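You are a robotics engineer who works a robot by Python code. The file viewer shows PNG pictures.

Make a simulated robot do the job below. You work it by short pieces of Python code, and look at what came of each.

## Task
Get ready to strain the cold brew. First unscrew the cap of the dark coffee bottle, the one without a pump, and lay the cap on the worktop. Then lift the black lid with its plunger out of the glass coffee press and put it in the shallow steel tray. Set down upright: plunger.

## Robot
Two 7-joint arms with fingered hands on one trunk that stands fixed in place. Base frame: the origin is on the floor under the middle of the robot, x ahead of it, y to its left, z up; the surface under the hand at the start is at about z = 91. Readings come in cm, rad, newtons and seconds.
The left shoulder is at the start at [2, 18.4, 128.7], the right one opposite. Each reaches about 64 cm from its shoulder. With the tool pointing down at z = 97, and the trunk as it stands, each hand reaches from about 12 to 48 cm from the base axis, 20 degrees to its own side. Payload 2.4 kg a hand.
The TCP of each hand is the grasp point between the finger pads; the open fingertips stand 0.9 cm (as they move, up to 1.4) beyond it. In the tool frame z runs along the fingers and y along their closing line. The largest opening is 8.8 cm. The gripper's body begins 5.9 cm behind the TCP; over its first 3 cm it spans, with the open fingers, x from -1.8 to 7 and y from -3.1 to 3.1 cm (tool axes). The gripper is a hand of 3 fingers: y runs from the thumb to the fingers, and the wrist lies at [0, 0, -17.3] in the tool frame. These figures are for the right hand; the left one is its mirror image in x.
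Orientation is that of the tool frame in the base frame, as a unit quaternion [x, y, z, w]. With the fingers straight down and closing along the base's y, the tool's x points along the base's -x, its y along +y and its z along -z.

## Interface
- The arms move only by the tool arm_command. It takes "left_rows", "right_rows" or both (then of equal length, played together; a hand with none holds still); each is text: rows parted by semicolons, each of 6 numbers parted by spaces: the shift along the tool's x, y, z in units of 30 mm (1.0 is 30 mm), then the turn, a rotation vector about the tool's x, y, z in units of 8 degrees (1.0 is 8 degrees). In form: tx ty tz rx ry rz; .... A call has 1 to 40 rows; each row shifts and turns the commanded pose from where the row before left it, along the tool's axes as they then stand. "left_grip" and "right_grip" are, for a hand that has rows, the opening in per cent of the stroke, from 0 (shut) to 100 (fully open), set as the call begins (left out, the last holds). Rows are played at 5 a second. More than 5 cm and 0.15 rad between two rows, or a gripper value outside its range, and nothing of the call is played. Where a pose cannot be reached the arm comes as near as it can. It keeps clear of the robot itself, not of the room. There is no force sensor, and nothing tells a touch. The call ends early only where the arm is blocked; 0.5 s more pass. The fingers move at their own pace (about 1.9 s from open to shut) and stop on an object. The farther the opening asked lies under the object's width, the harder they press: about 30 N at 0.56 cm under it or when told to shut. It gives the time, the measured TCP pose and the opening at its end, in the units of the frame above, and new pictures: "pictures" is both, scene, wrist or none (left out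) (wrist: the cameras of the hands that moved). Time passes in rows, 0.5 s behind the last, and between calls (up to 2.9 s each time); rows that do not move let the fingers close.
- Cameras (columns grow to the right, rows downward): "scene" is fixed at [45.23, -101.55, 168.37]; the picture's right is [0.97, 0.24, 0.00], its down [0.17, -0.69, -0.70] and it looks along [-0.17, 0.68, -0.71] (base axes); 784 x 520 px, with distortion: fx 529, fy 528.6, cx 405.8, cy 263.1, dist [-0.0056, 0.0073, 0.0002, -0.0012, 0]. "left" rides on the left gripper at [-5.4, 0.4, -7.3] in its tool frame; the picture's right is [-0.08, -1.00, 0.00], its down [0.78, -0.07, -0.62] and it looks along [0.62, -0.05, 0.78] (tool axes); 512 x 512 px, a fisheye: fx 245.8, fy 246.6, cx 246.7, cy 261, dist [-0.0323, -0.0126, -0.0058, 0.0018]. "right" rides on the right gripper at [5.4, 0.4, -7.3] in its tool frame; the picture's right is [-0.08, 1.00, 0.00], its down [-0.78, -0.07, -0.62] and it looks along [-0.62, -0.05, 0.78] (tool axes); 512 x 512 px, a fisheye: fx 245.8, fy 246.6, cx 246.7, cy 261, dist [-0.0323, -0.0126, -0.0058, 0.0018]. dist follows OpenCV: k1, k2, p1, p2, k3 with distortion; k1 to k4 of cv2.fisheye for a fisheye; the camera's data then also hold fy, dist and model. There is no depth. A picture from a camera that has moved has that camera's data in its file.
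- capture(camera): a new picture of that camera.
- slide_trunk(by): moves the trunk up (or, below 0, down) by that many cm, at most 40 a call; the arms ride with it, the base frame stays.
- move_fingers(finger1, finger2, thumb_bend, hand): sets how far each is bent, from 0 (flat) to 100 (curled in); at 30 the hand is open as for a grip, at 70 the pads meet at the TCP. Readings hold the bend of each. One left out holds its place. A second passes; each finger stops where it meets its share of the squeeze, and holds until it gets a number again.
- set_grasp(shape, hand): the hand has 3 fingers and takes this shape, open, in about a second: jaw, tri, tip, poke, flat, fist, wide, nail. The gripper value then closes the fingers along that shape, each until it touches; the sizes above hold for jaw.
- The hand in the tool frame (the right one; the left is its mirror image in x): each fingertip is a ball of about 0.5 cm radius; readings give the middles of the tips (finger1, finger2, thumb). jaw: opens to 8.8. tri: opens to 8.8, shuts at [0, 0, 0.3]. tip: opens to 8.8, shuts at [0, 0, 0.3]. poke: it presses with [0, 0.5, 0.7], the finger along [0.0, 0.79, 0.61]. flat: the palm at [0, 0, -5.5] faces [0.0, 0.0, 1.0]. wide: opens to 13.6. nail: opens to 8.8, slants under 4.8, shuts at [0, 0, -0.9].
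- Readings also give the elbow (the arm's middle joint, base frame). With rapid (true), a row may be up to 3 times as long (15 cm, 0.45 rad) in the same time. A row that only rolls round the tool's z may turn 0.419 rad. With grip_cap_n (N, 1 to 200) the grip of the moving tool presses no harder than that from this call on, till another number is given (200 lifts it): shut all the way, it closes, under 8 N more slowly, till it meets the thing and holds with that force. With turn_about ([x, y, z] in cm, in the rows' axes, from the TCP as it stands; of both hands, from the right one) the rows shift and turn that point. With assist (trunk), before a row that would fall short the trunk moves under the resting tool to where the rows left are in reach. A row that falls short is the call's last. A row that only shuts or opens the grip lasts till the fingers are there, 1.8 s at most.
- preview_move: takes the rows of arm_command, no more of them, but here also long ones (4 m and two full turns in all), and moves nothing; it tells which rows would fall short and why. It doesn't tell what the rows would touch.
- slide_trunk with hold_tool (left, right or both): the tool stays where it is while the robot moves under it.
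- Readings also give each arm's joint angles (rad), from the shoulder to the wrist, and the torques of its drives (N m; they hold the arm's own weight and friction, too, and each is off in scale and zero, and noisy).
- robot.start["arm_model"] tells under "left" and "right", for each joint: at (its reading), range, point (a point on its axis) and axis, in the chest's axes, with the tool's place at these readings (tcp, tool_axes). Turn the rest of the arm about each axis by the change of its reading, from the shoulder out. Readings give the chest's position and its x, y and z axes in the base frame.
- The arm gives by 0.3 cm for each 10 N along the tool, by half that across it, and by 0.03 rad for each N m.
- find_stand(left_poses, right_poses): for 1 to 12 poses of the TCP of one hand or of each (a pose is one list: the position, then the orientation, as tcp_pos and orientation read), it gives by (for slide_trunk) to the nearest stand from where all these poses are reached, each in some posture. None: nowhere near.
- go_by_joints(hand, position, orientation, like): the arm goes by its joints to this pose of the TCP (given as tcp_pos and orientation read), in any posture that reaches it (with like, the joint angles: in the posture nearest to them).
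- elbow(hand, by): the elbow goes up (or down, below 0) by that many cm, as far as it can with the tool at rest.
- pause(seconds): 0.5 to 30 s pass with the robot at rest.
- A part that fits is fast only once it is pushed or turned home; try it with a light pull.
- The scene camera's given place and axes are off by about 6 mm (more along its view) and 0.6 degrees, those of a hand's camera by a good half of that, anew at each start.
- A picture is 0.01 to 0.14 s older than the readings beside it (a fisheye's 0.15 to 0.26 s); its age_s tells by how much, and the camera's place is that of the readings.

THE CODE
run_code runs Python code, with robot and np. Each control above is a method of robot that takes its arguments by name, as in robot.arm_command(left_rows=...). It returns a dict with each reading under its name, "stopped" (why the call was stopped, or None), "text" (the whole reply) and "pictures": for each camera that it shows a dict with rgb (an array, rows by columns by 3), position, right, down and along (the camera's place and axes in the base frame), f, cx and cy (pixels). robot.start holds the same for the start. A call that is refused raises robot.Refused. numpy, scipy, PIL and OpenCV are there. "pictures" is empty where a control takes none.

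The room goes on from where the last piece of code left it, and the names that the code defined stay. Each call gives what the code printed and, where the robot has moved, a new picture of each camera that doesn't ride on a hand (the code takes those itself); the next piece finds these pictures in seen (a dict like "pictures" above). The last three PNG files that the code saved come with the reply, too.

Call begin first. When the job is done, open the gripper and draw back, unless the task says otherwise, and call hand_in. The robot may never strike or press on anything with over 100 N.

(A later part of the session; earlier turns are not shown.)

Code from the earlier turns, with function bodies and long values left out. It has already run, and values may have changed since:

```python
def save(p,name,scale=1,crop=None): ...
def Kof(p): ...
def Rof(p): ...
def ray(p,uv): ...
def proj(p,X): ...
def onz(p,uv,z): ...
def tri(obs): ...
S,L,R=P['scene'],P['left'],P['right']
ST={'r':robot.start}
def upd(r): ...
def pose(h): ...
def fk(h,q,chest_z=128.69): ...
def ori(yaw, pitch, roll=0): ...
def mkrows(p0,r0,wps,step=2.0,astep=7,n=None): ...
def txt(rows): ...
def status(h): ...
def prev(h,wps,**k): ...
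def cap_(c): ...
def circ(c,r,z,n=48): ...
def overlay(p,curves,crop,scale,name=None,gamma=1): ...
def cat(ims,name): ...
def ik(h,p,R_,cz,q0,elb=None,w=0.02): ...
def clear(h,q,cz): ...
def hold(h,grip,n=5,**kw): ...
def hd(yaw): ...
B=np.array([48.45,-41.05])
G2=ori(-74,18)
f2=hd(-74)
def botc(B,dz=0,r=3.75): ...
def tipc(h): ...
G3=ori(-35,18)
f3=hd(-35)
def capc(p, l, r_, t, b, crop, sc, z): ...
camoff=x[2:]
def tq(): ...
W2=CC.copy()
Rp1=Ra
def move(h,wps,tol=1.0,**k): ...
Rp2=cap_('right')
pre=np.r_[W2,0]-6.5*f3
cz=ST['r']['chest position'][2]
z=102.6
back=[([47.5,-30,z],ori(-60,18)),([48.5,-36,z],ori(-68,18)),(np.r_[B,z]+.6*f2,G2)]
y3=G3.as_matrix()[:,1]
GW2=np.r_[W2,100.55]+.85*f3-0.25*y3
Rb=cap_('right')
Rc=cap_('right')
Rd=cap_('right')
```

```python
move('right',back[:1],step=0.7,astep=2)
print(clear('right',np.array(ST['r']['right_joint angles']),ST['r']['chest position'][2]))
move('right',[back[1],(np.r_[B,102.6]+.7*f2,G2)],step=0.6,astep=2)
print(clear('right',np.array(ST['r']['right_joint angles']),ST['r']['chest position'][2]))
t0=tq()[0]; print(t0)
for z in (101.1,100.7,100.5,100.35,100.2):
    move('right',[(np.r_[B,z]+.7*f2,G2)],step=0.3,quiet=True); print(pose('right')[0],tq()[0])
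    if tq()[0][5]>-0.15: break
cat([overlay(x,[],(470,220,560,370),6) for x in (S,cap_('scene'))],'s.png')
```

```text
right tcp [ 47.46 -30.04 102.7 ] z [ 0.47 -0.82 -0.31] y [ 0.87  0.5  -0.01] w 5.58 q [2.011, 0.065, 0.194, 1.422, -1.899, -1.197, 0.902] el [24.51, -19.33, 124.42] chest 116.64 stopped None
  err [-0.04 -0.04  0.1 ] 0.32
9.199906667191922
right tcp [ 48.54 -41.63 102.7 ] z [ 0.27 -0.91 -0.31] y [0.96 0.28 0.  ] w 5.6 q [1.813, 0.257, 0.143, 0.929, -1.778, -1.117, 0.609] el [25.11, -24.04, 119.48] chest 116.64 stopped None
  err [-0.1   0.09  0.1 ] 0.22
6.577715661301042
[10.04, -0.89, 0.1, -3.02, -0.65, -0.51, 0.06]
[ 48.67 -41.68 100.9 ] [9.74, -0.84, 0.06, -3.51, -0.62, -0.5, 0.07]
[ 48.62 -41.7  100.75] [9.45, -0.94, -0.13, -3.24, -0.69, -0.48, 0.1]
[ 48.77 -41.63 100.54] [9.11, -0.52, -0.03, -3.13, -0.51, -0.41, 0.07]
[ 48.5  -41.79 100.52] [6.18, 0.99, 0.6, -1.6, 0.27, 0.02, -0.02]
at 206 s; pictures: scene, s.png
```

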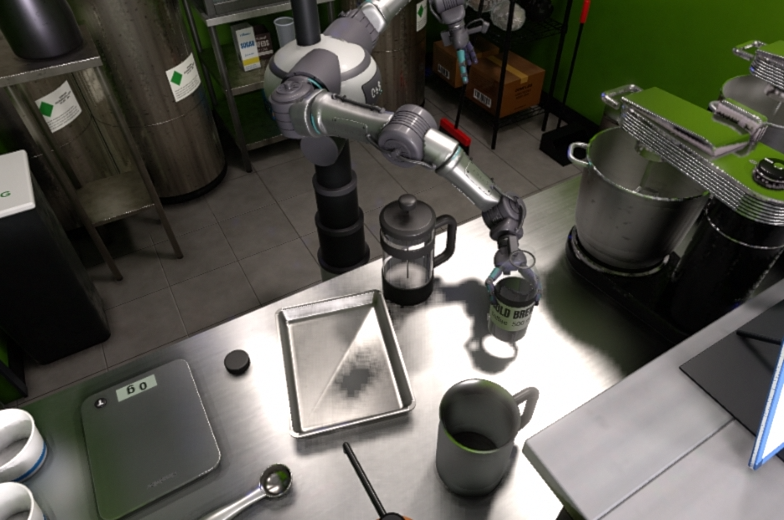

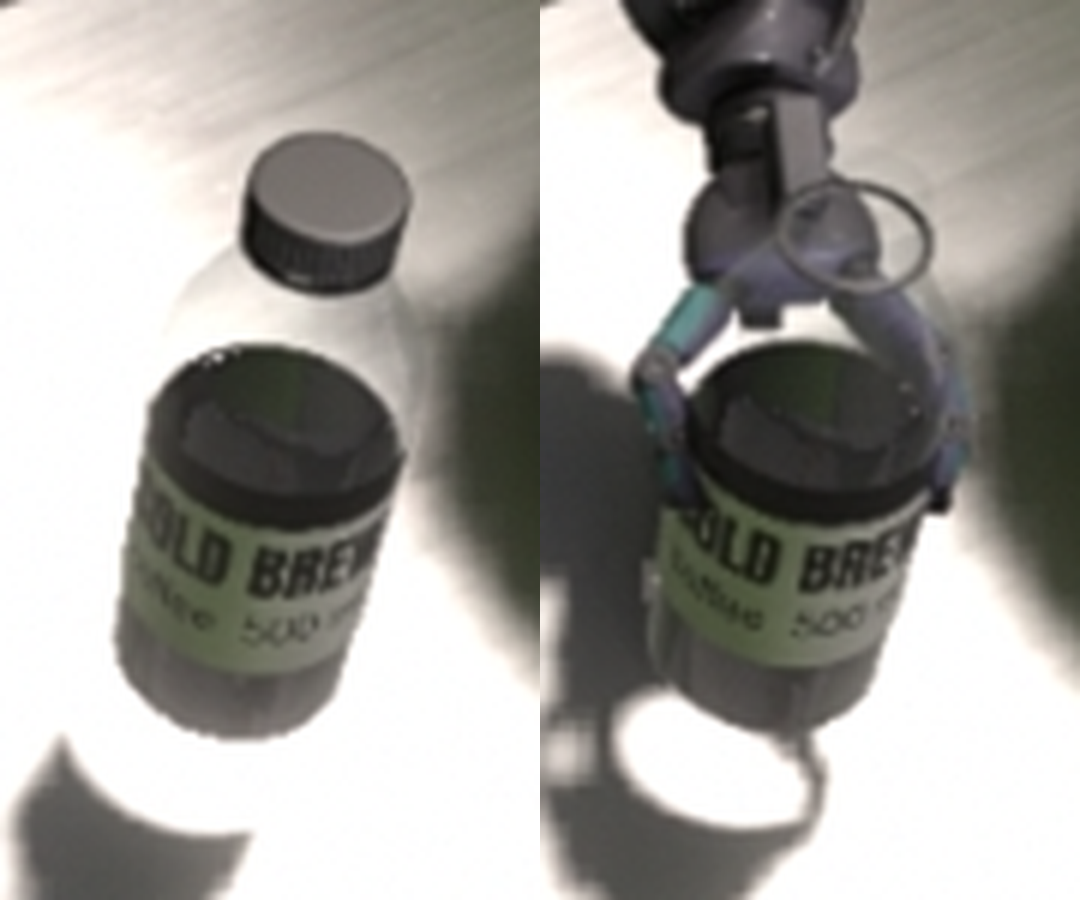

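```python
hold('right',85,5); hold('right',100,5)
move('right',[(np.r_[B,100.9]-5.5*f2,G2)],step=0.8)
move('right',[(np.r_[B,103]-7*f2,G2),([45,-31,116],ori(-74,25))],step=1.5)
Sx=cap_('scene')
cat([overlay(x,[],(370,180,560,370),4.5) for x in (S,Sx)],'s.png')
PR=np.array([28.5,-35.6])
def prc(PR,zk=113,zl=110): return [circ(PR,1.35,zk-0.7),circ(PR,4.7,zl-1),circ(PR,4.5,91),[np.r_[PR,91],np.r_[PR,zk]]]
cat([overlay(Rp1,prc(PR),(250,30,430,190),4.5,gamma=.8),overlay(Rp2,prc(PR),(250,30,430,190),4.5,gamma=.8)],'r1.png')
```

```text
w 6.96 tips [[0.82, 3.77, 0.36], [-0.8, 3.82, 0.34], [0.01, -3.7, 0.4]] bend [40.0, 39.0, 39.0] None
w 8.71 tips [[0.82, 4.89, 0.37], [-0.76, 4.96, 0.35], [0.07, -5.0, 0.34]] bend [30.0, 30.0, 28.0] None
right tcp [ 46.95 -35.63 101.01] z [ 0.26 -0.92 -0.31] y [ 0.96  0.27 -0.  ] w 8.75 q [1.868, 0.143, 0.175, 1.131, -1.752, -1.25, 0.766] el [25.71, -21.43, 120.75] chest 116.24 stopped None
  err [0.02 0.13 0.11] 0.2
right tcp [ 44.99 -31.04 116.07] z [ 0.25 -0.87 -0.42] y [0.96 0.27 0.  ] w 8.75 q [2.363, 0.141, 0.298, 1.333, -1.522, -1.381, 0.442] el [20.66, -21.02, 131.44] chest 116.09 stopped None
  err [-0.01 -0.04  0.07] 0.25
at 216 s; pictures: scene, s.png, r1.png
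```

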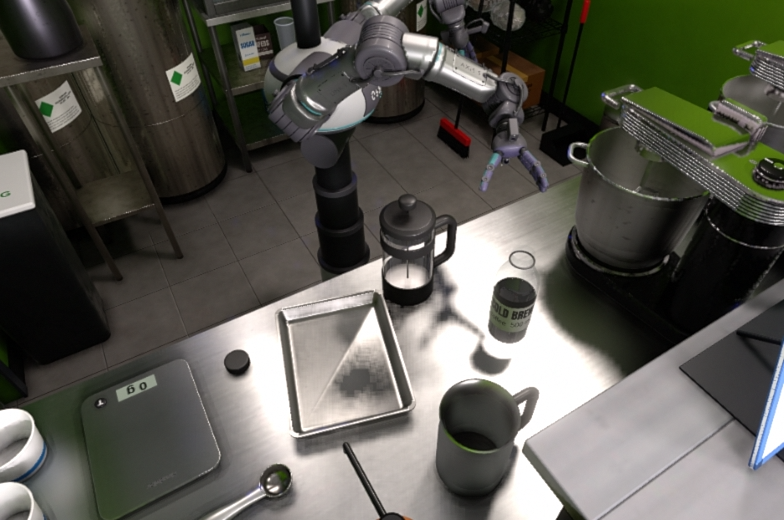

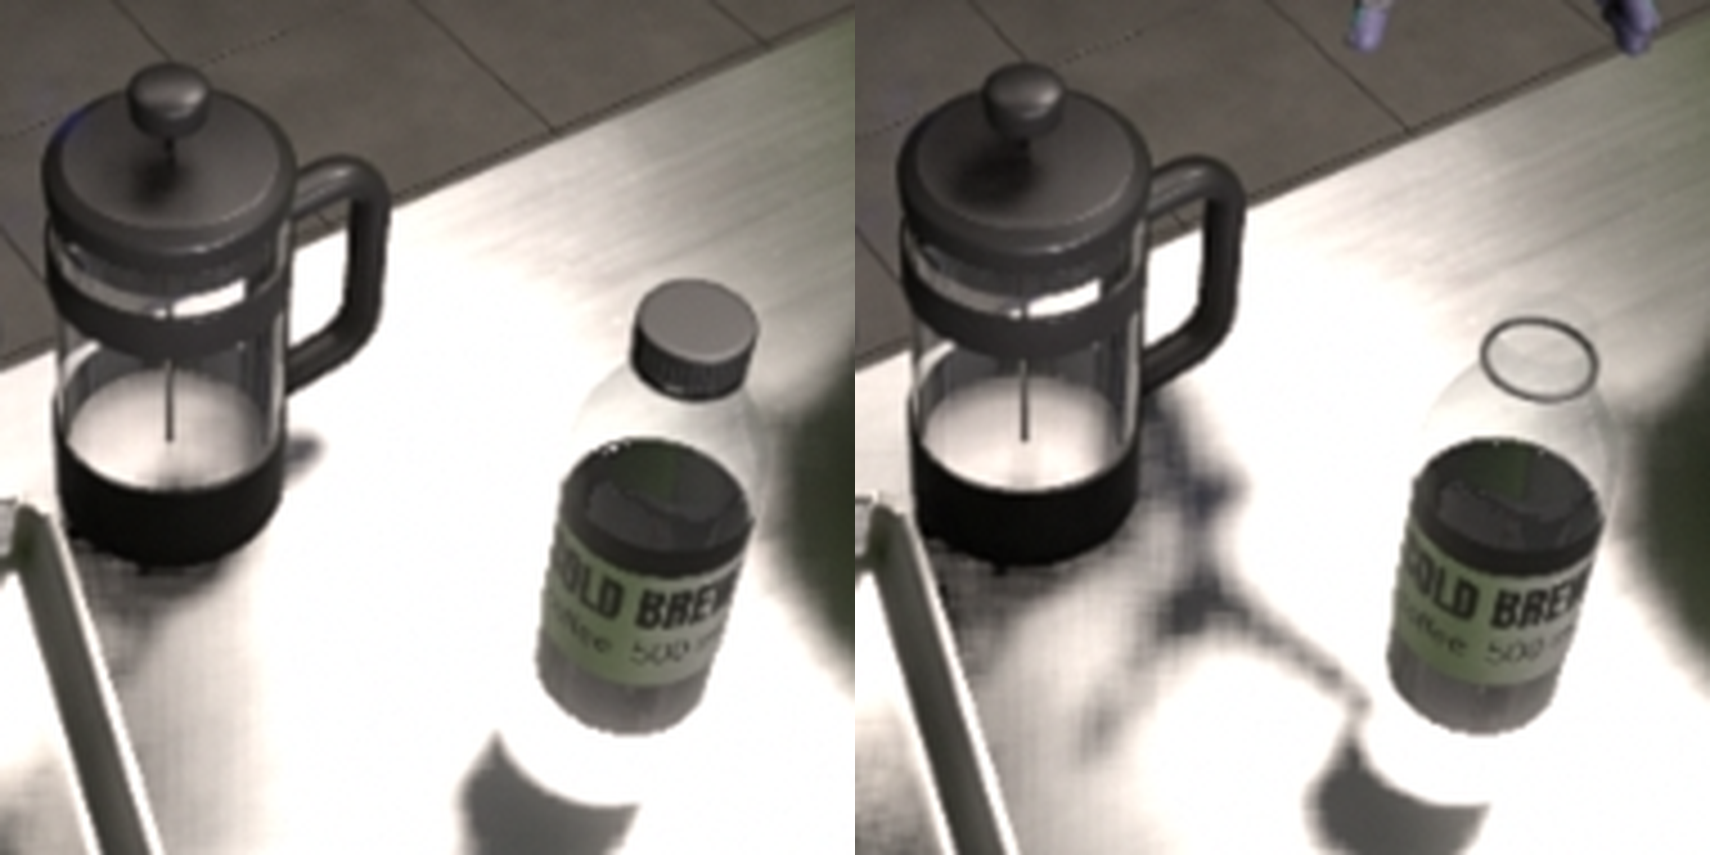

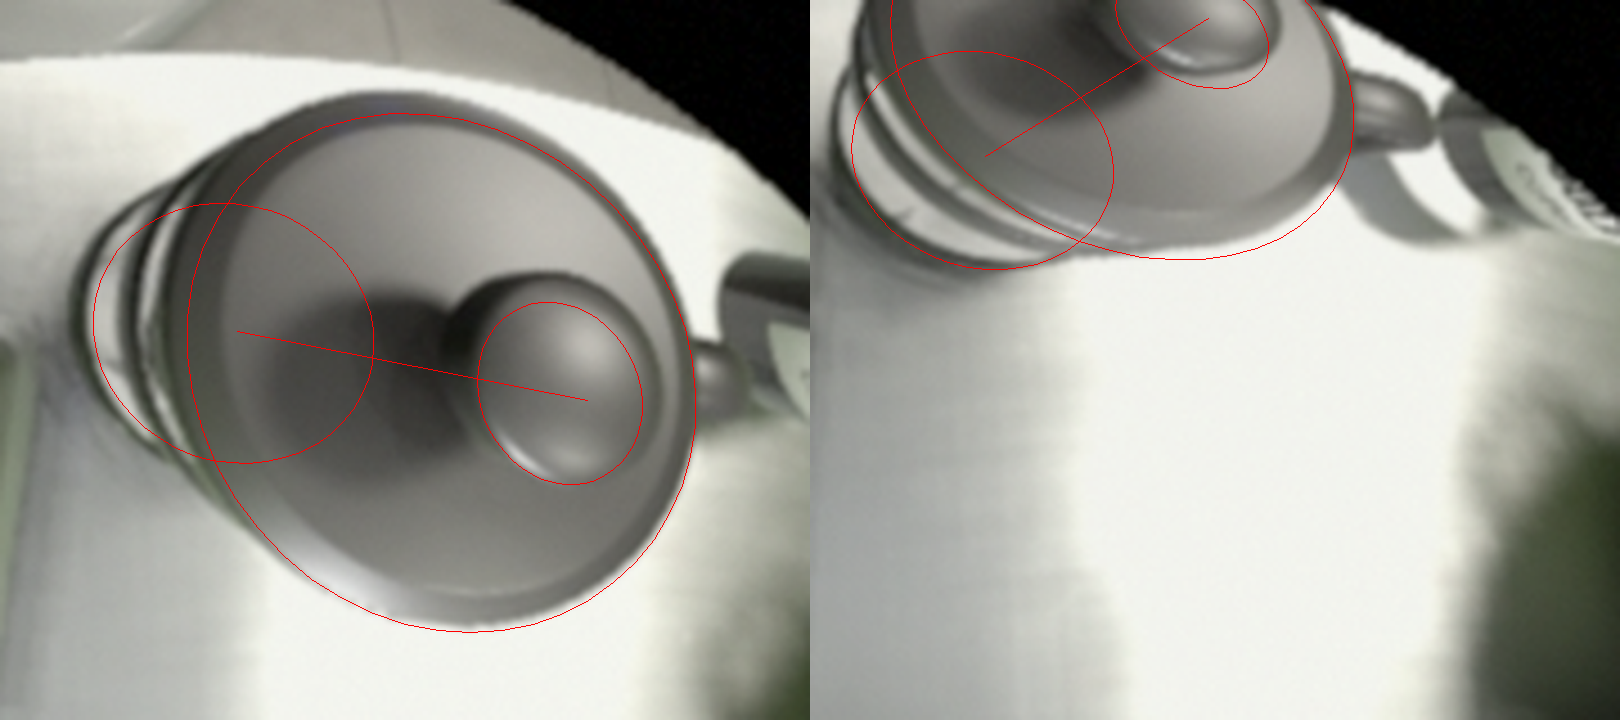

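```python
r=upd(robot.slide_trunk(by=11))
PR=np.array([28.4,-35.3])
wr=[([38,-33,125],ori(-60,60)),(np.r_[PR,119],ori(-45,90))]
prev('right',wr)
move('right',wr)
wl=[([36,4,116],ori(-20,45)),([31,-11,108],ori(-65,10)),([27,-17,106],ori(-75,-10))]
prev('left',wl)
```

```text
12 every row is in reach
right fingertips at the last pose, as now bent (base frame): [[31.1, -31.2, 118.7], [32.2, -32.4, 118.8], [24.7, -38.8, 118.9]]
right tcp [ 28.21 -35.16 119.17] z [-0.01  0.   -1.  ] y [ 0.7   0.71 -0.  ] w 8.75 q [2.894, 1.199, 0.347, 1.806, -1.199, -1.569, -0.445] el [6.83, -40.48, 135.87] chest 127.33 stopped None
  err [-0.19  0.14  0.17] 0.43
21 every row is in reach
left fingertips at the last pose, as now bent (base frame): [[31.6, -15.7, 106.8], [31.7, -16.0, 105.2], [22.1, -18.4, 106.0]]
at 220 s; pictures: scene
```

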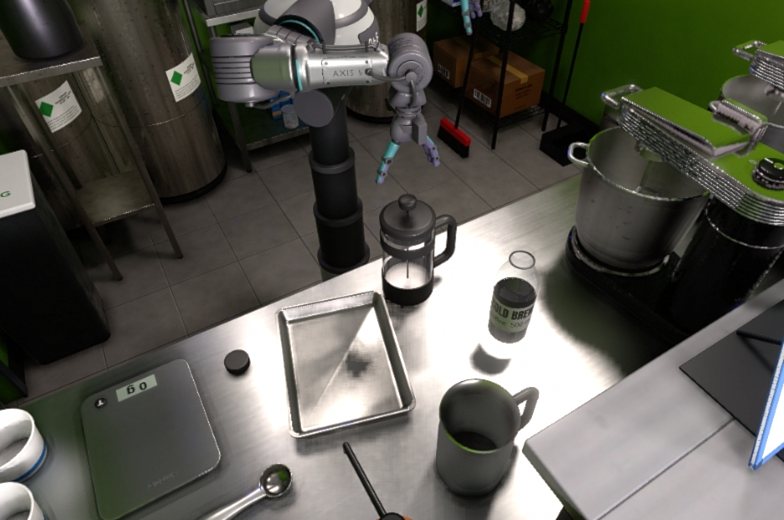

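```python
move('left',wl)
Lp=cap_('left'); Rp3=cap_('right')
overlay(Lp,prc(PR)+tipc('right'),(0,0,512,512),2,'l1.png',gamma=.8)
overlay(Rp3,prc(PR),(130,60,370,320),4,'r1.png',gamma=.8)
```

```text
left tcp [ 26.74 -16.93 105.92] z [ 0.25 -0.95  0.17] y [ 0.97  0.26 -0.  ] w 8.71 q [0.81, 0.185, 1.424, 1.532, -1.892, 0.476, 1.141] el [19.03, 20.32, 110.28] chest 127.32 stopped None
  err [-0.26  0.07 -0.08] 0.12
at 225 s; pictures: scene, l1.png, r1.png
```

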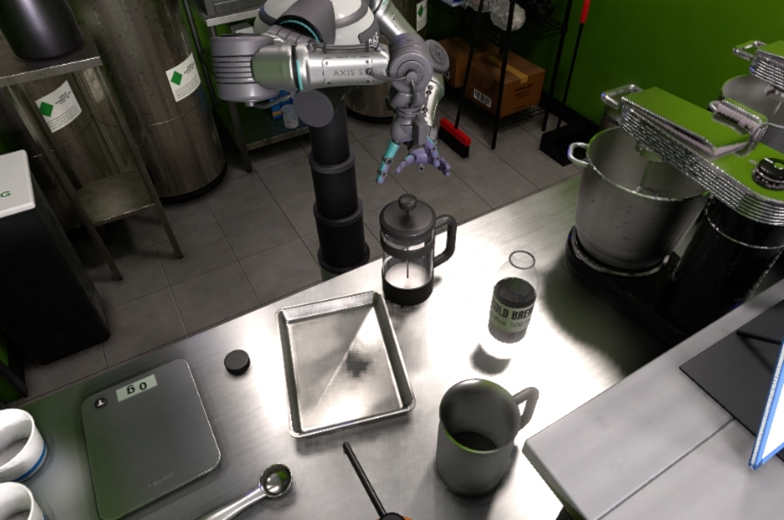

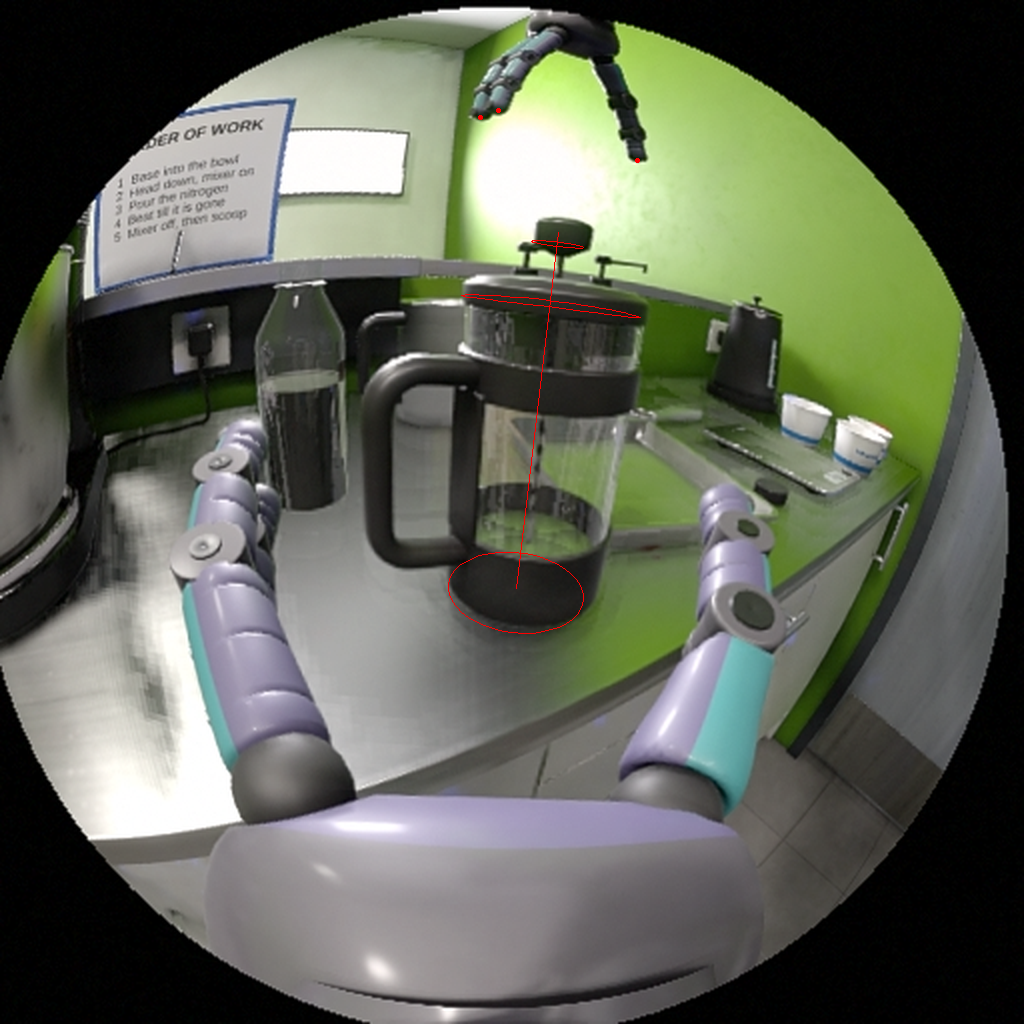

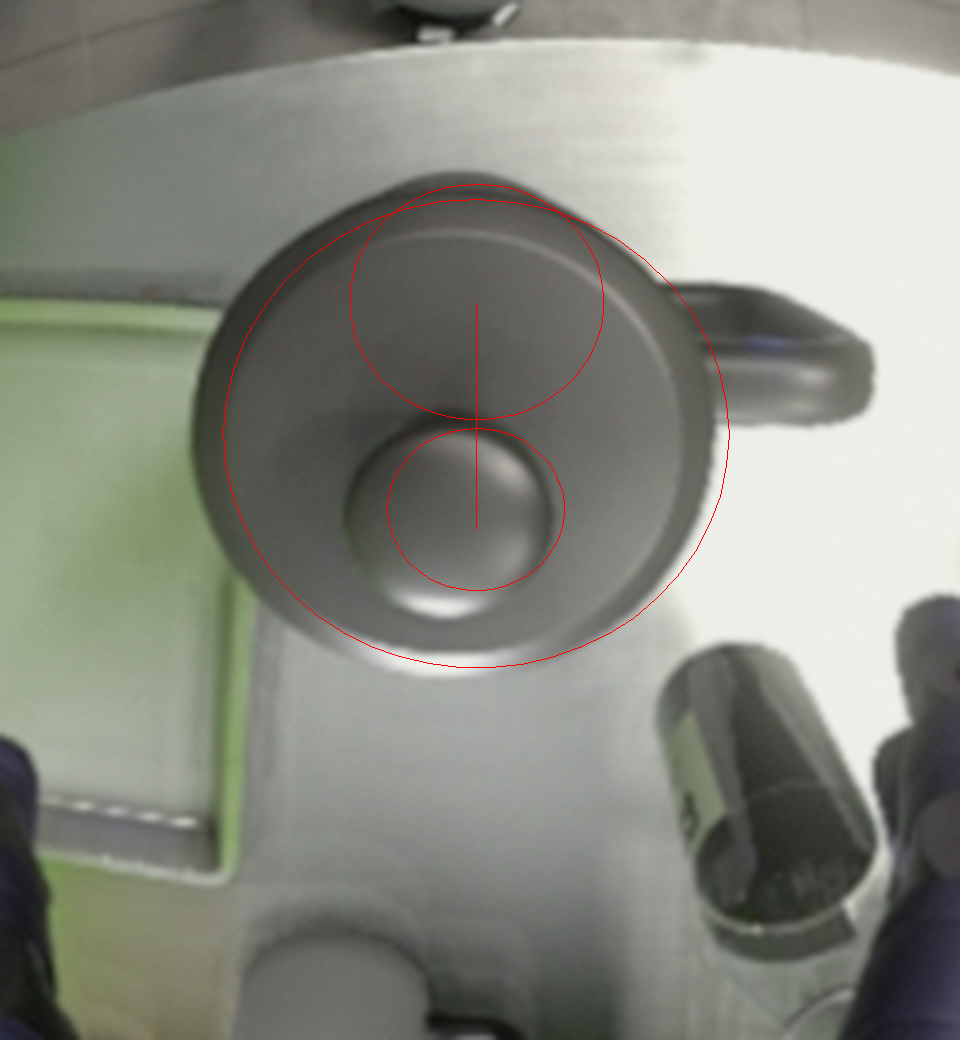

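```python
X,e=tri([(Lp,(281.5,117.3)),(Rp3,(130+449/4-.5,60+517/4-.5))]); print(X,e)
c=capc(Rp3,345,553,425,618,(130,60),4,113.0); print(c, c[:2]-ori(-45,90).as_matrix()[:2,:2]@camoff)
c=capc(Rp3,192,716,190,678,(130,60),4,109.3); print(c, c[:2]-ori(-45,90).as_matrix()[:2,:2]@camoff)
K=np.array([28.2,-35.4])
overlay(Lp,[circ(K,1.5,113.4),circ(K,1.5,112),circ(K,4.85,109.5),circ(K,4.85,108.5),circ(K,4.3,94.5),circ(K,4.8,91)],(200,90,350,330),5,'l1.png',gamma=.6)
```

```text
[ 28.07 -35.46 112.84] [0.06, 0.06]
[ 28.06 -35.51   1.53] [ 28.31 -35.42]
[ 28.03 -35.53   4.81] [ 28.29 -35.44]
at 225 s; pictures: l1.png
```

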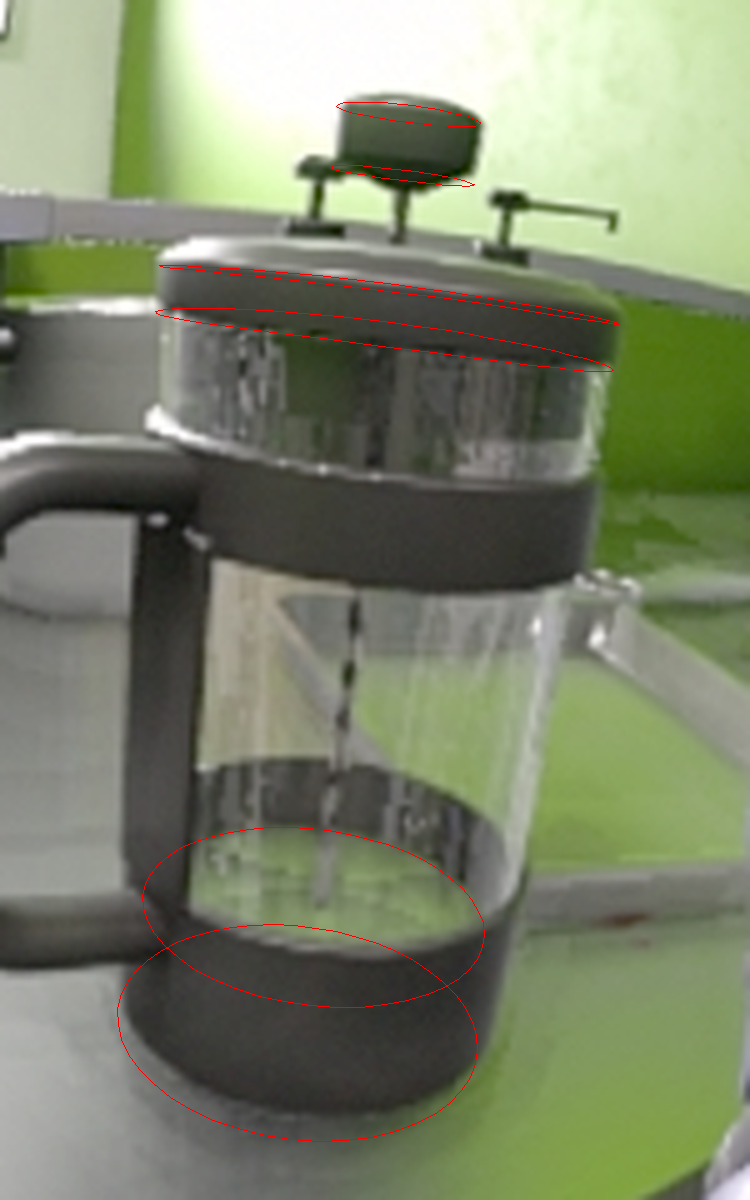

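```python
K=np.array([28.25,-35.42]); GK=ori(-45,90)
move('right',[(np.r_[K,115.5],GK)],step=1.0,grip=60)
move('right',[(np.r_[K,112.7],GK)],step=0.6)
Ra=cap_('right'); La=cap_('left')
cat([overlay(Ra,[circ(K,1.5,113.4)],(120,140,380,400),3,gamma=.7),overlay(La,[],(220,60,340,180),6.5,gamma=.7)],'r1.png')
```

```text
right tcp [ 28.25 -35.47 115.43] z [ 0.  0. -1.] y [0.71 0.71 0.  ] w 5.35 q [2.749, 1.332, 0.45, 1.861, -1.346, -1.552, -0.401] el [7.09, -41.41, 132.64] chest 127.37 stopped None
  err [ 0.   -0.05 -0.07] 0.08
right tcp [ 28.19 -35.44 112.85] z [ 0.  0. -1.] y [0.71 0.71 0.  ] w 5.31 q [2.669, 1.361, 0.456, 1.881, -1.401, -1.489, -0.389] el [7.16, -41.61, 131.44] chest 127.16 stopped None
  err [-0.06 -0.02  0.15] 0.08
at 228 s; pictures: scene, r1.png
```

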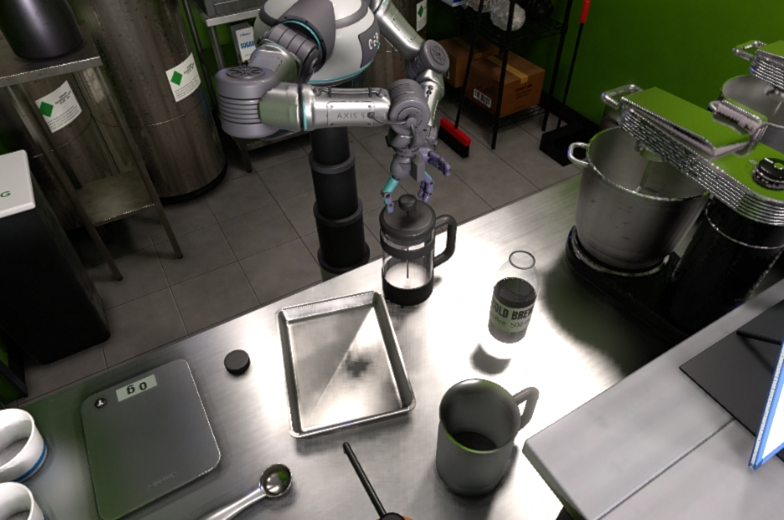

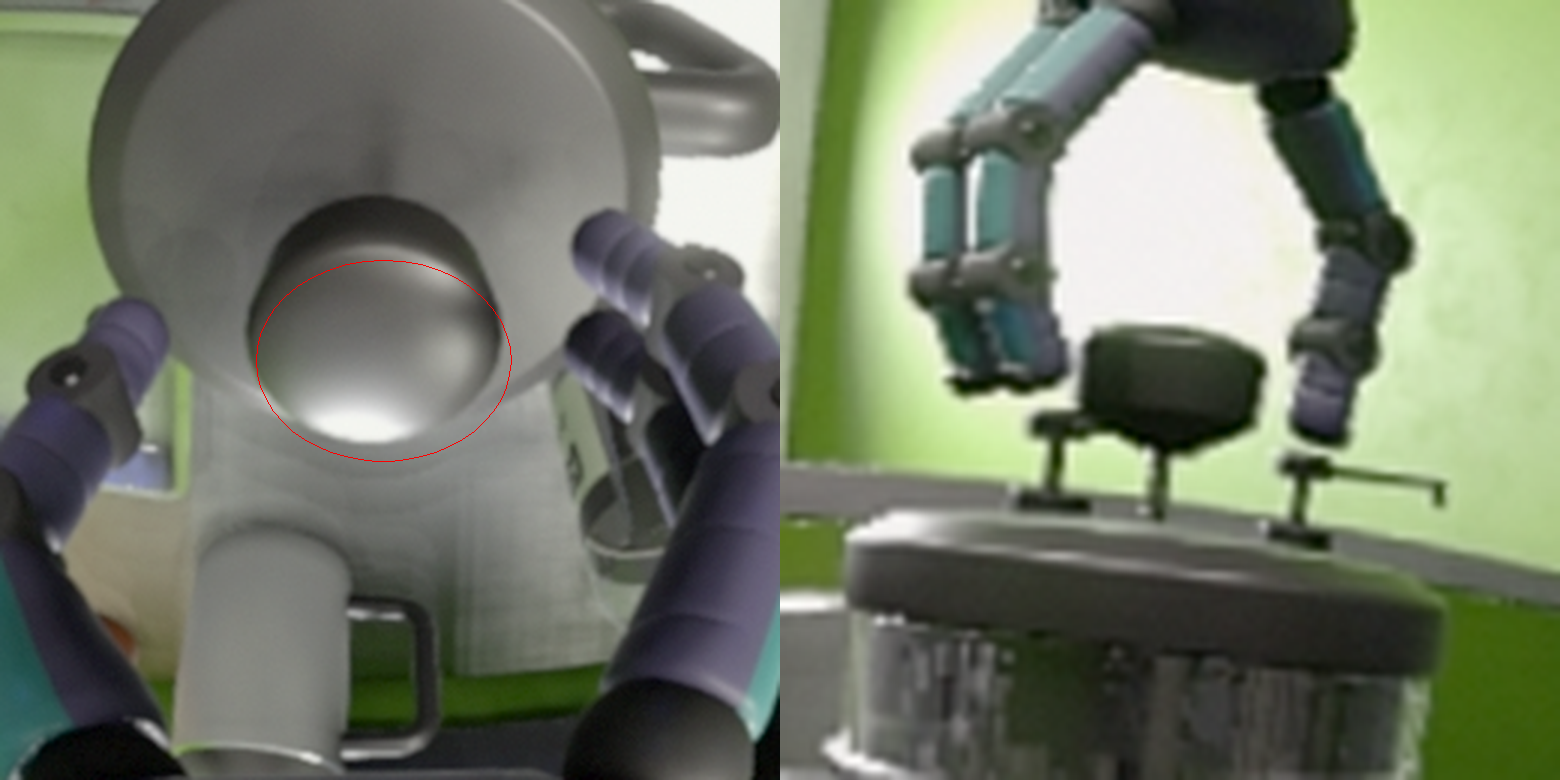

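```python
K2=K+0.1*GK.as_matrix()[:2,0]
move('right',[(np.r_[K2,112.5],GK)],step=0.3)
hold('right',0,10); status('right'); print(tq()[0])
La=cap_('left'); Ra=cap_('right'); Sa=cap_('scene')
r=upd(robot.slide_trunk(by=1.5,hold_tool='left')); status('right'); print(tq()[0])
Lb=cap_('left'); Rb=cap_('right'); Sb=cap_('scene')
cat([overlay(x,[],(170,60,350,330),4,gamma=.7) for x in (La,Lb)],'l1.png')
cat([overlay(x,[],(120,140,380,400),3,gamma=.7) for x in (Ra,Rb)],'r1.png')
```

```text
right tcp [ 28.27 -35.33 112.46] z [ 0.  0. -1.] y [0.71 0.7  0.  ] w 5.31 q [2.656, 1.358, 0.45, 1.885, -1.405, -1.471, -0.375] el [6.82, -41.5, 131.66] chest 127.16 stopped None
  err [ 0.09  0.02 -0.04] 0.54
w 2.35 tips [[0.75, 1.52, 0.31], [-0.83, 1.65, 0.24], [-0.02, -1.6, 0.23]] bend [62.0, 61.0, 59.0] None
right tcp [ 28.28 -35.33 112.42] z [ 0.  0. -1.] y [0.71 0.7  0.  ] w 2.35 q [2.656, 1.36, 0.45, 1.885, -1.405, -1.471, -0.375] el [6.82, -41.5, 131.66] chest 127.16 stopped None
[3.58, -5.06, 3.32, -0.74, 0.02, -0.02, 0.06]
right tcp [ 28.22 -35.36 113.97] z [ 0.  0. -1.] y [0.71 0.7  0.  ] w 2.35 q [2.644, 1.367, 0.475, 1.887, -1.408, -1.485, -0.374] el [7.05, -41.36, 132.92] chest 128.53 stopped None
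[3.84, -5.54, 3.57, -0.74, 0.11, -0.1, 0.05]
at 233 s; pictures: scene, l1.png, r1.png
```

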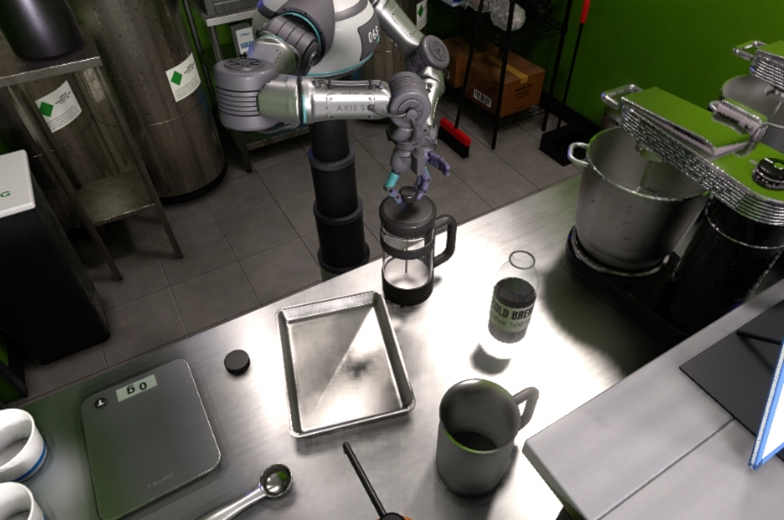

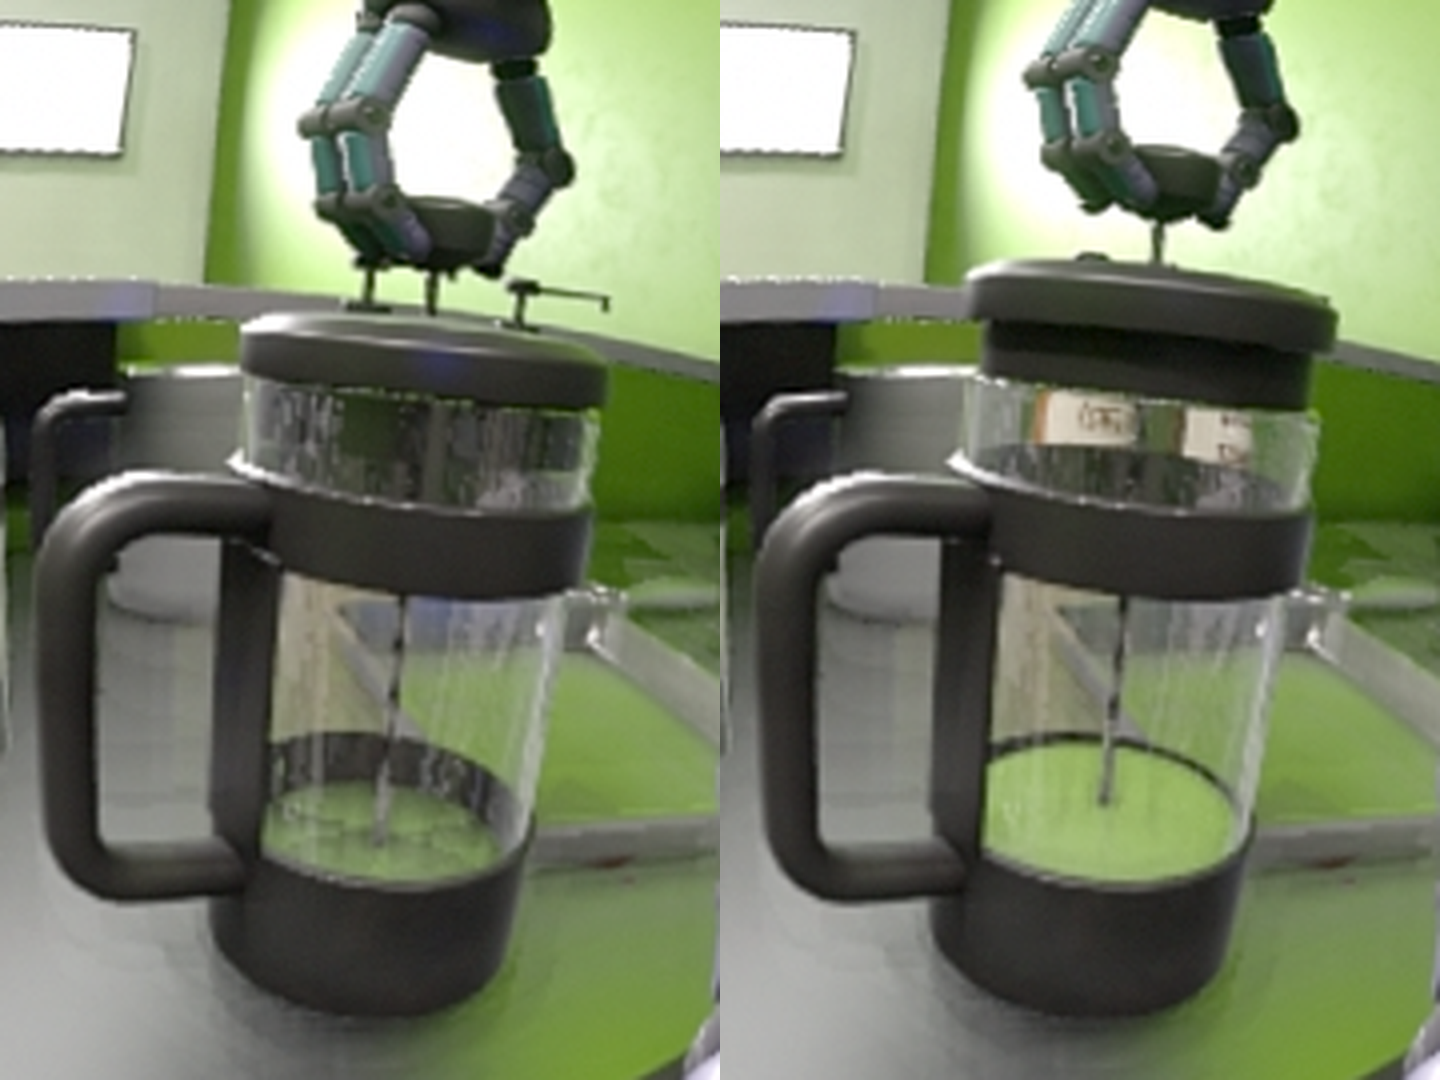

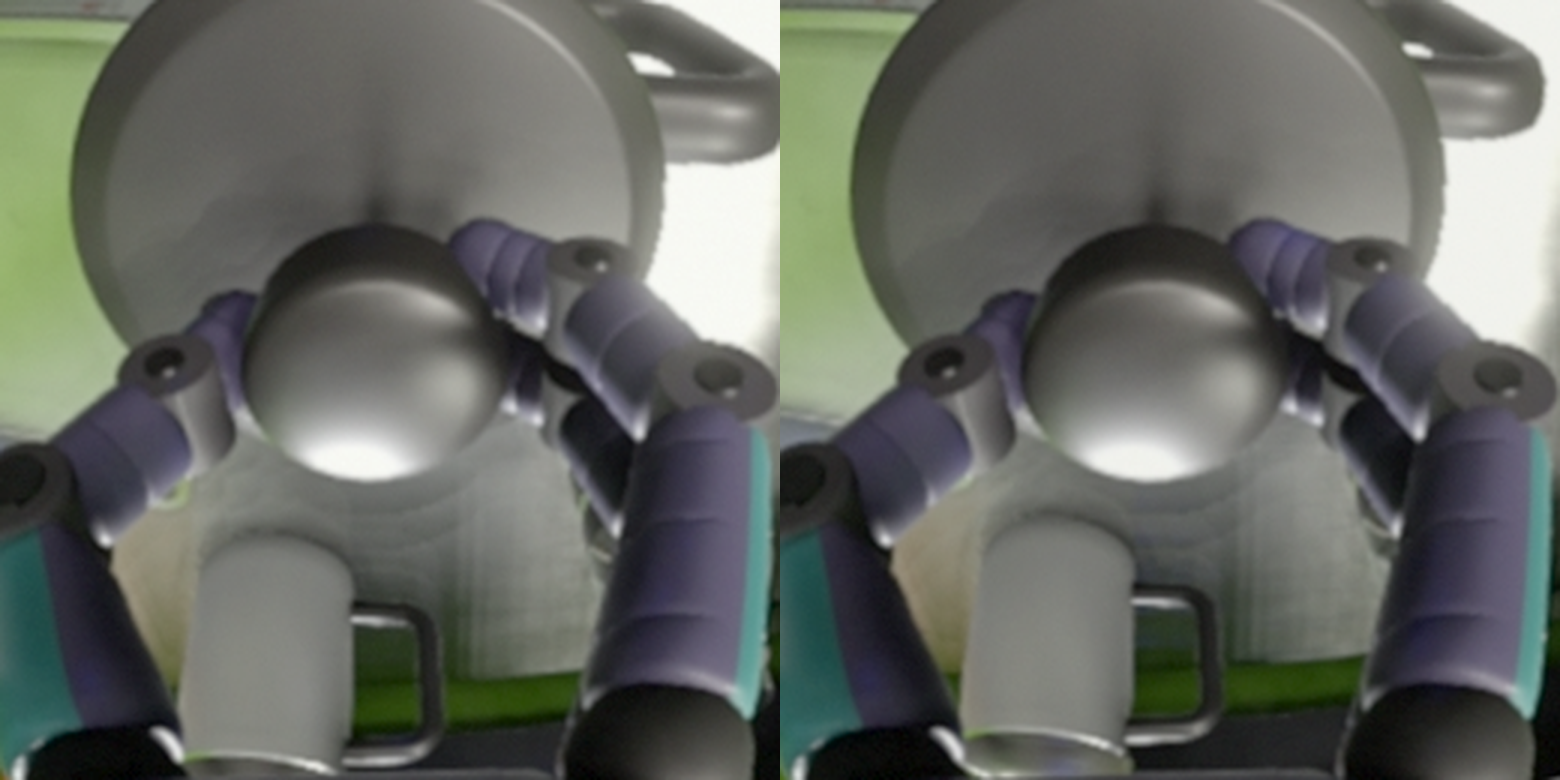

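```python
ims=[]
for d in (3,4):
    r=upd(robot.slide_trunk(by=d,hold_tool='left')); print(pose('right')[0],pose('left')[0],tq()[0],ST['r']['right_gripper_width'])
    ims.append(cap_('left'))
cat([overlay(x,[],(170,20,350,330),3.5,gamma=.7) for x in ims],'l1.png')
```

```text
[ 28.14 -35.3  116.92] [ 26.78 -16.93 105.87] [3.84, -5.34, 3.46, -0.55, 0.05, -0.1, 0.07] 2.33
[ 28.28 -35.35 120.87] [ 26.82 -16.95 105.81] [4.1, -5.46, 3.52, -0.86, 0.09, -0.09, 0.04] 2.33
at 235 s; pictures: scene, l1.png
```

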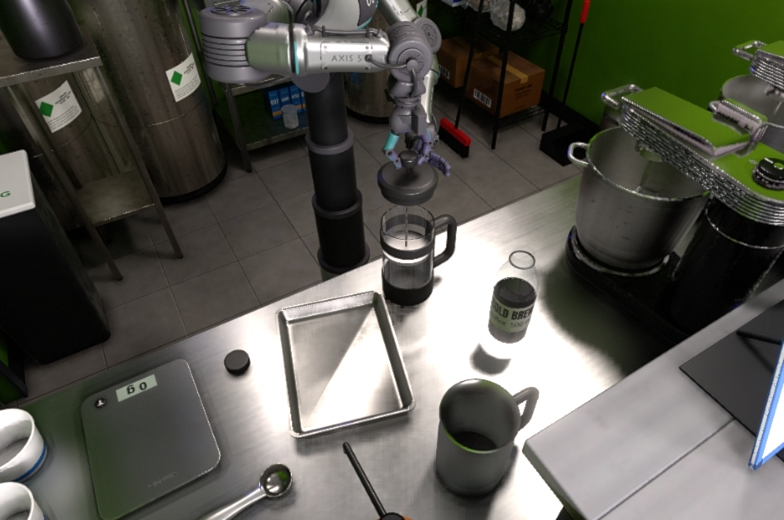

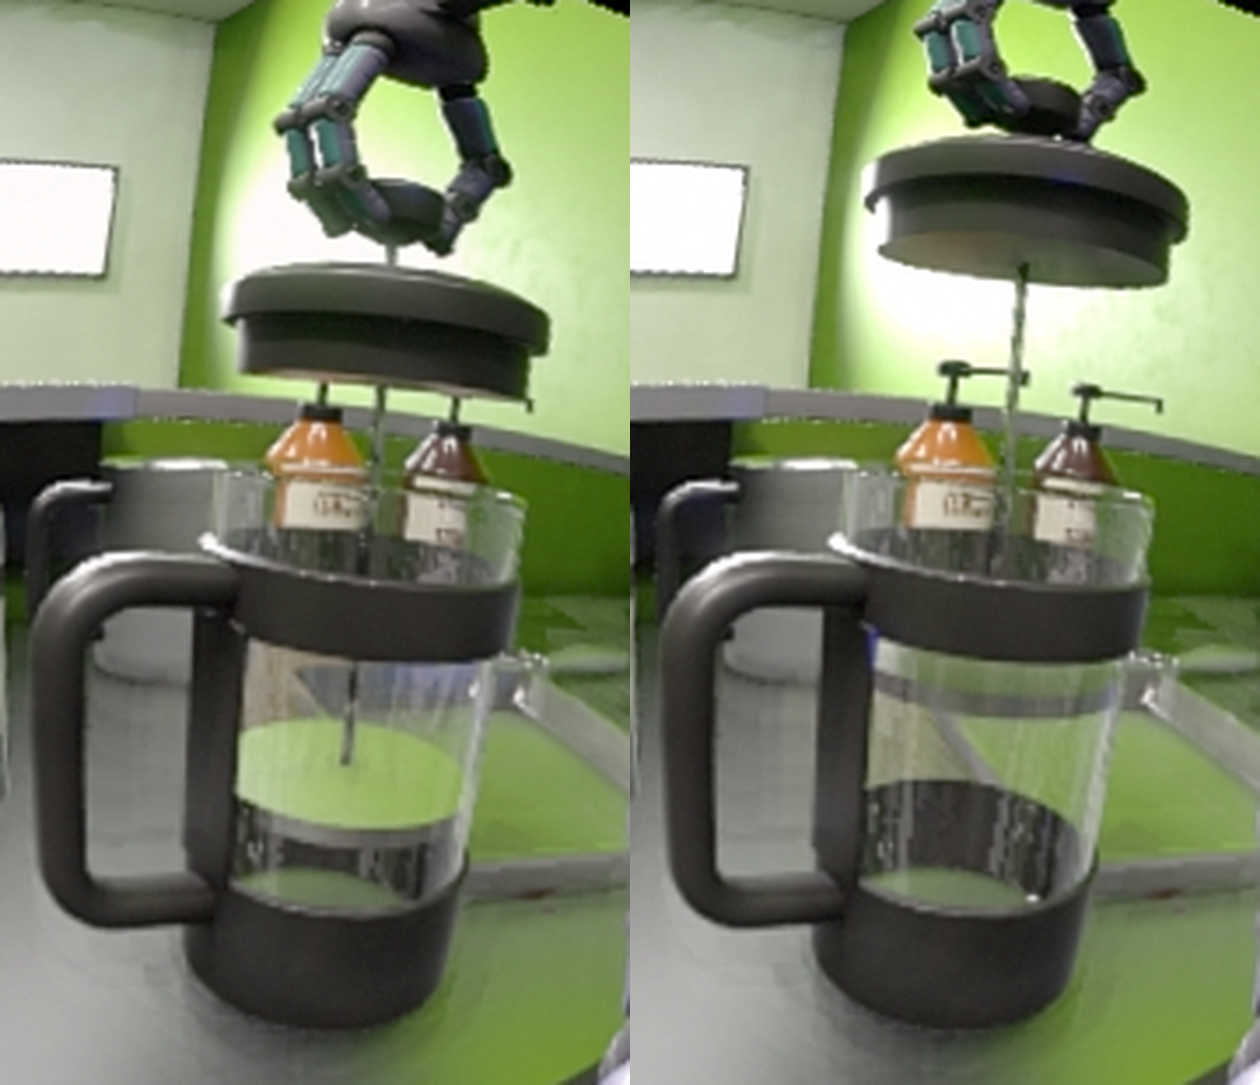

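```python
ims=[]
for d in (3,3,4):
    r=upd(robot.slide_trunk(by=d)); print(pose('right')[0],pose('left')[0],tq()[0],ST['r']['right_gripper_width'])
    ims.append(cap_('left'))
cat([overlay(x,[],(170,20,350,400),3,gamma=.7) for x in ims],'l1.png')
status('right')
```

```text
[ 28.26 -35.2  123.78] [ 26.67 -17.05 108.95] [3.96, -5.41, 3.61, -1.02, 0.1, -0.1, 0.04] 2.33
[ 28.25 -35.39 126.8 ] [ 26.72 -16.93 111.83] [3.9, -5.52, 3.58, -0.89, 0.08, -0.11, 0.04] 2.33
[ 28.26 -35.42 130.78] [ 26.8  -16.99 116.05] [3.96, -5.5, 3.6, -0.91, 0.1, -0.07, 0.03] 2.33
right tcp [ 28.26 -35.42 130.78] z [-0.  0. -1.] y [ 0.71  0.7  -0.  ] w 2.33 q [2.639, 1.367, 0.478, 1.883, -1.41, -1.485, -0.377] el [6.88, -41.68, 149.57] chest 145.68 stopped None
at 238 s; pictures: scene, l1.png
```

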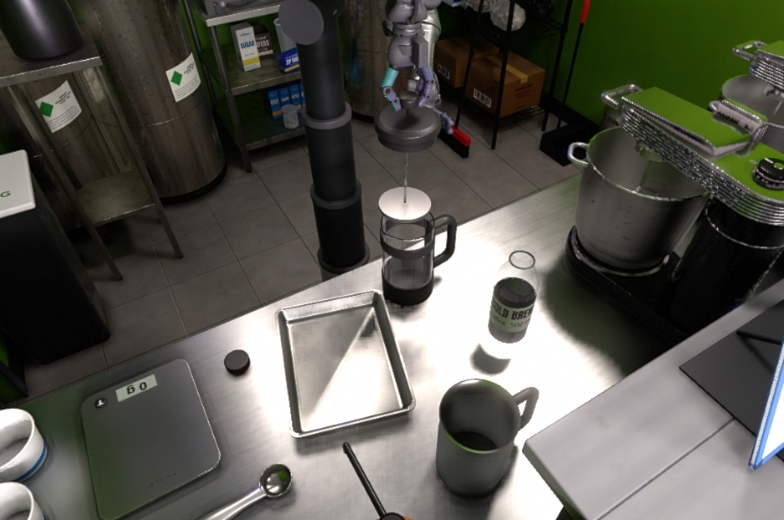

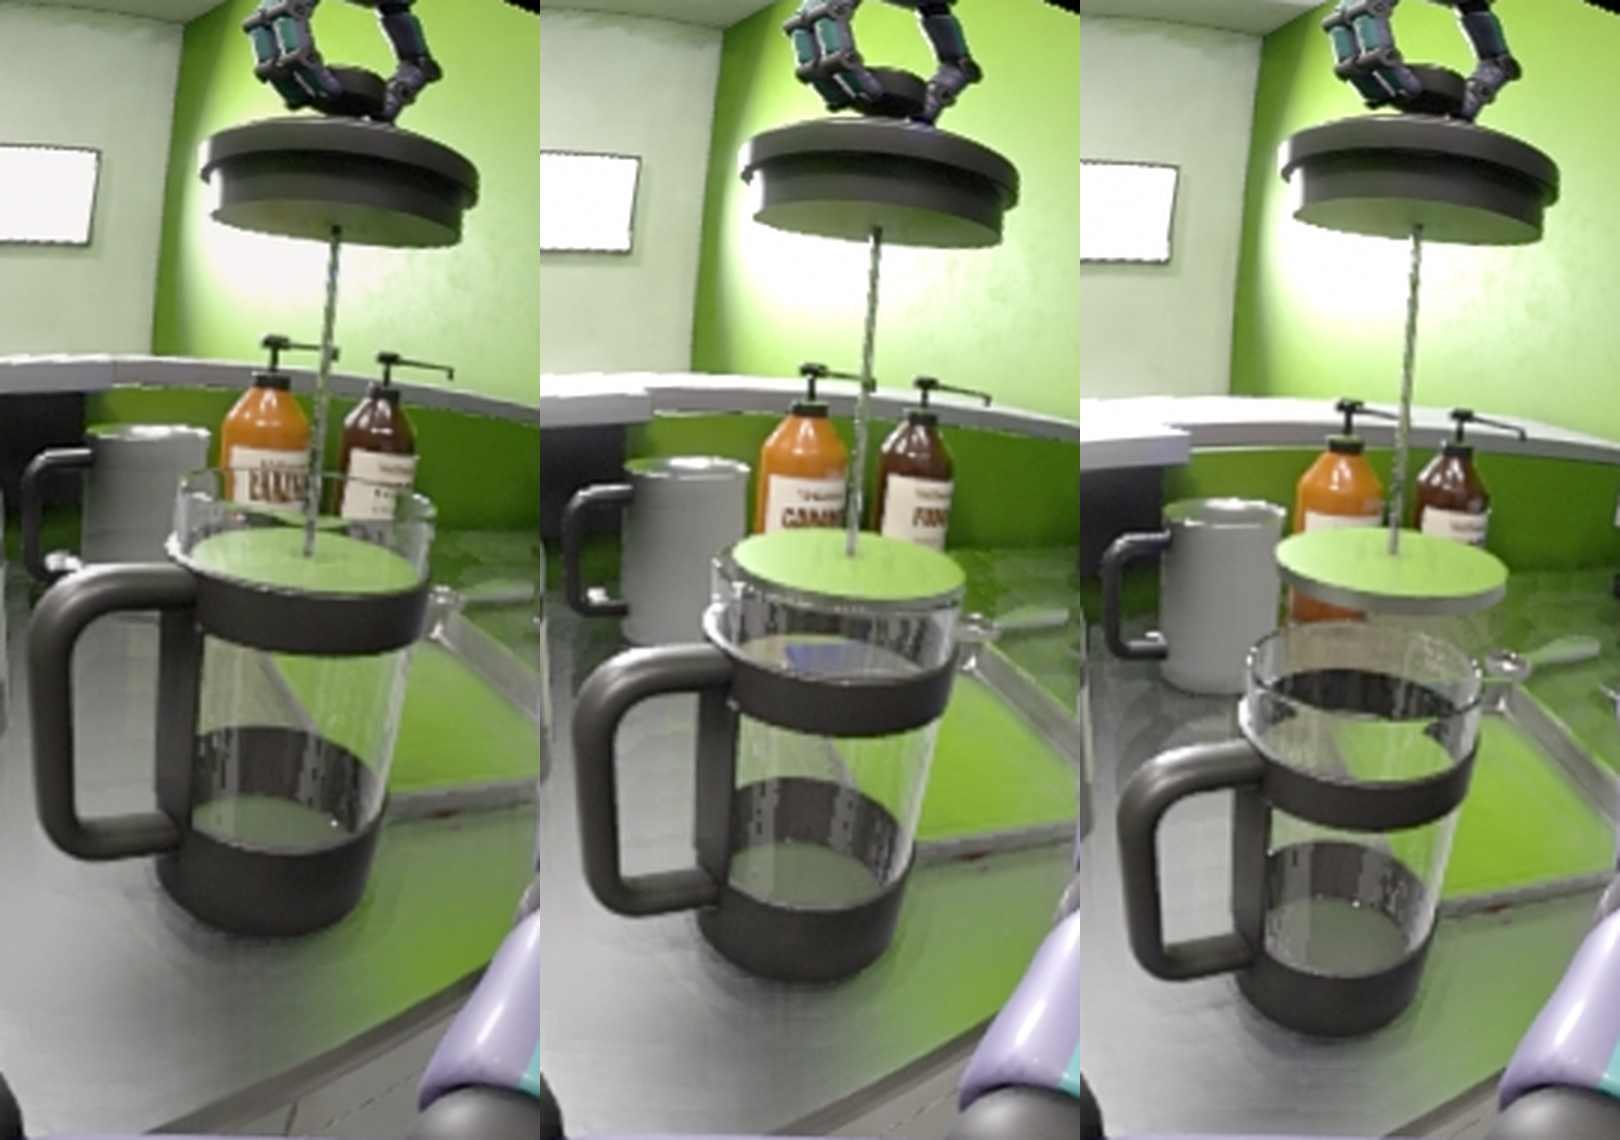

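```python
T=np.array([20.9,-54.8]); GT=ori(-60,90)
wr=[([26.5,-46,130.5],ori(-50,90)),(np.r_[T,126],GT)]
r=prev('right',wr,step=1.0,astep=3)
if 'every row' in r['text']:
    move('right',wr,step=1.0,astep=3)
    upd(robot.pause(seconds=1))
    overlay(cap_('right'),[circ(T,4.3,91.2)],(0,0,512,512),1.6,'r1.png',gamma=.7)
```

```text
23 every row is in reach
right fingertips at the last pose, as now bent (base frame): [[21.8, -53.3, 125.7], [22.7, -54.6, 125.7], [19.5, -55.5, 125.8]]
right tcp [ 20.83 -54.75 125.96] z [ 0.  0. -1.] y [0.86 0.5  0.  ] w 2.32 q [2.606, 1.744, 0.66, 1.192, -1.751, -1.623, -1.007] el [2.39, -42.56, 142.66] chest 145.75 stopped None
  err [-0.07  0.05 -0.04] 0.28
at 244 s; pictures: scene, r1.png
```

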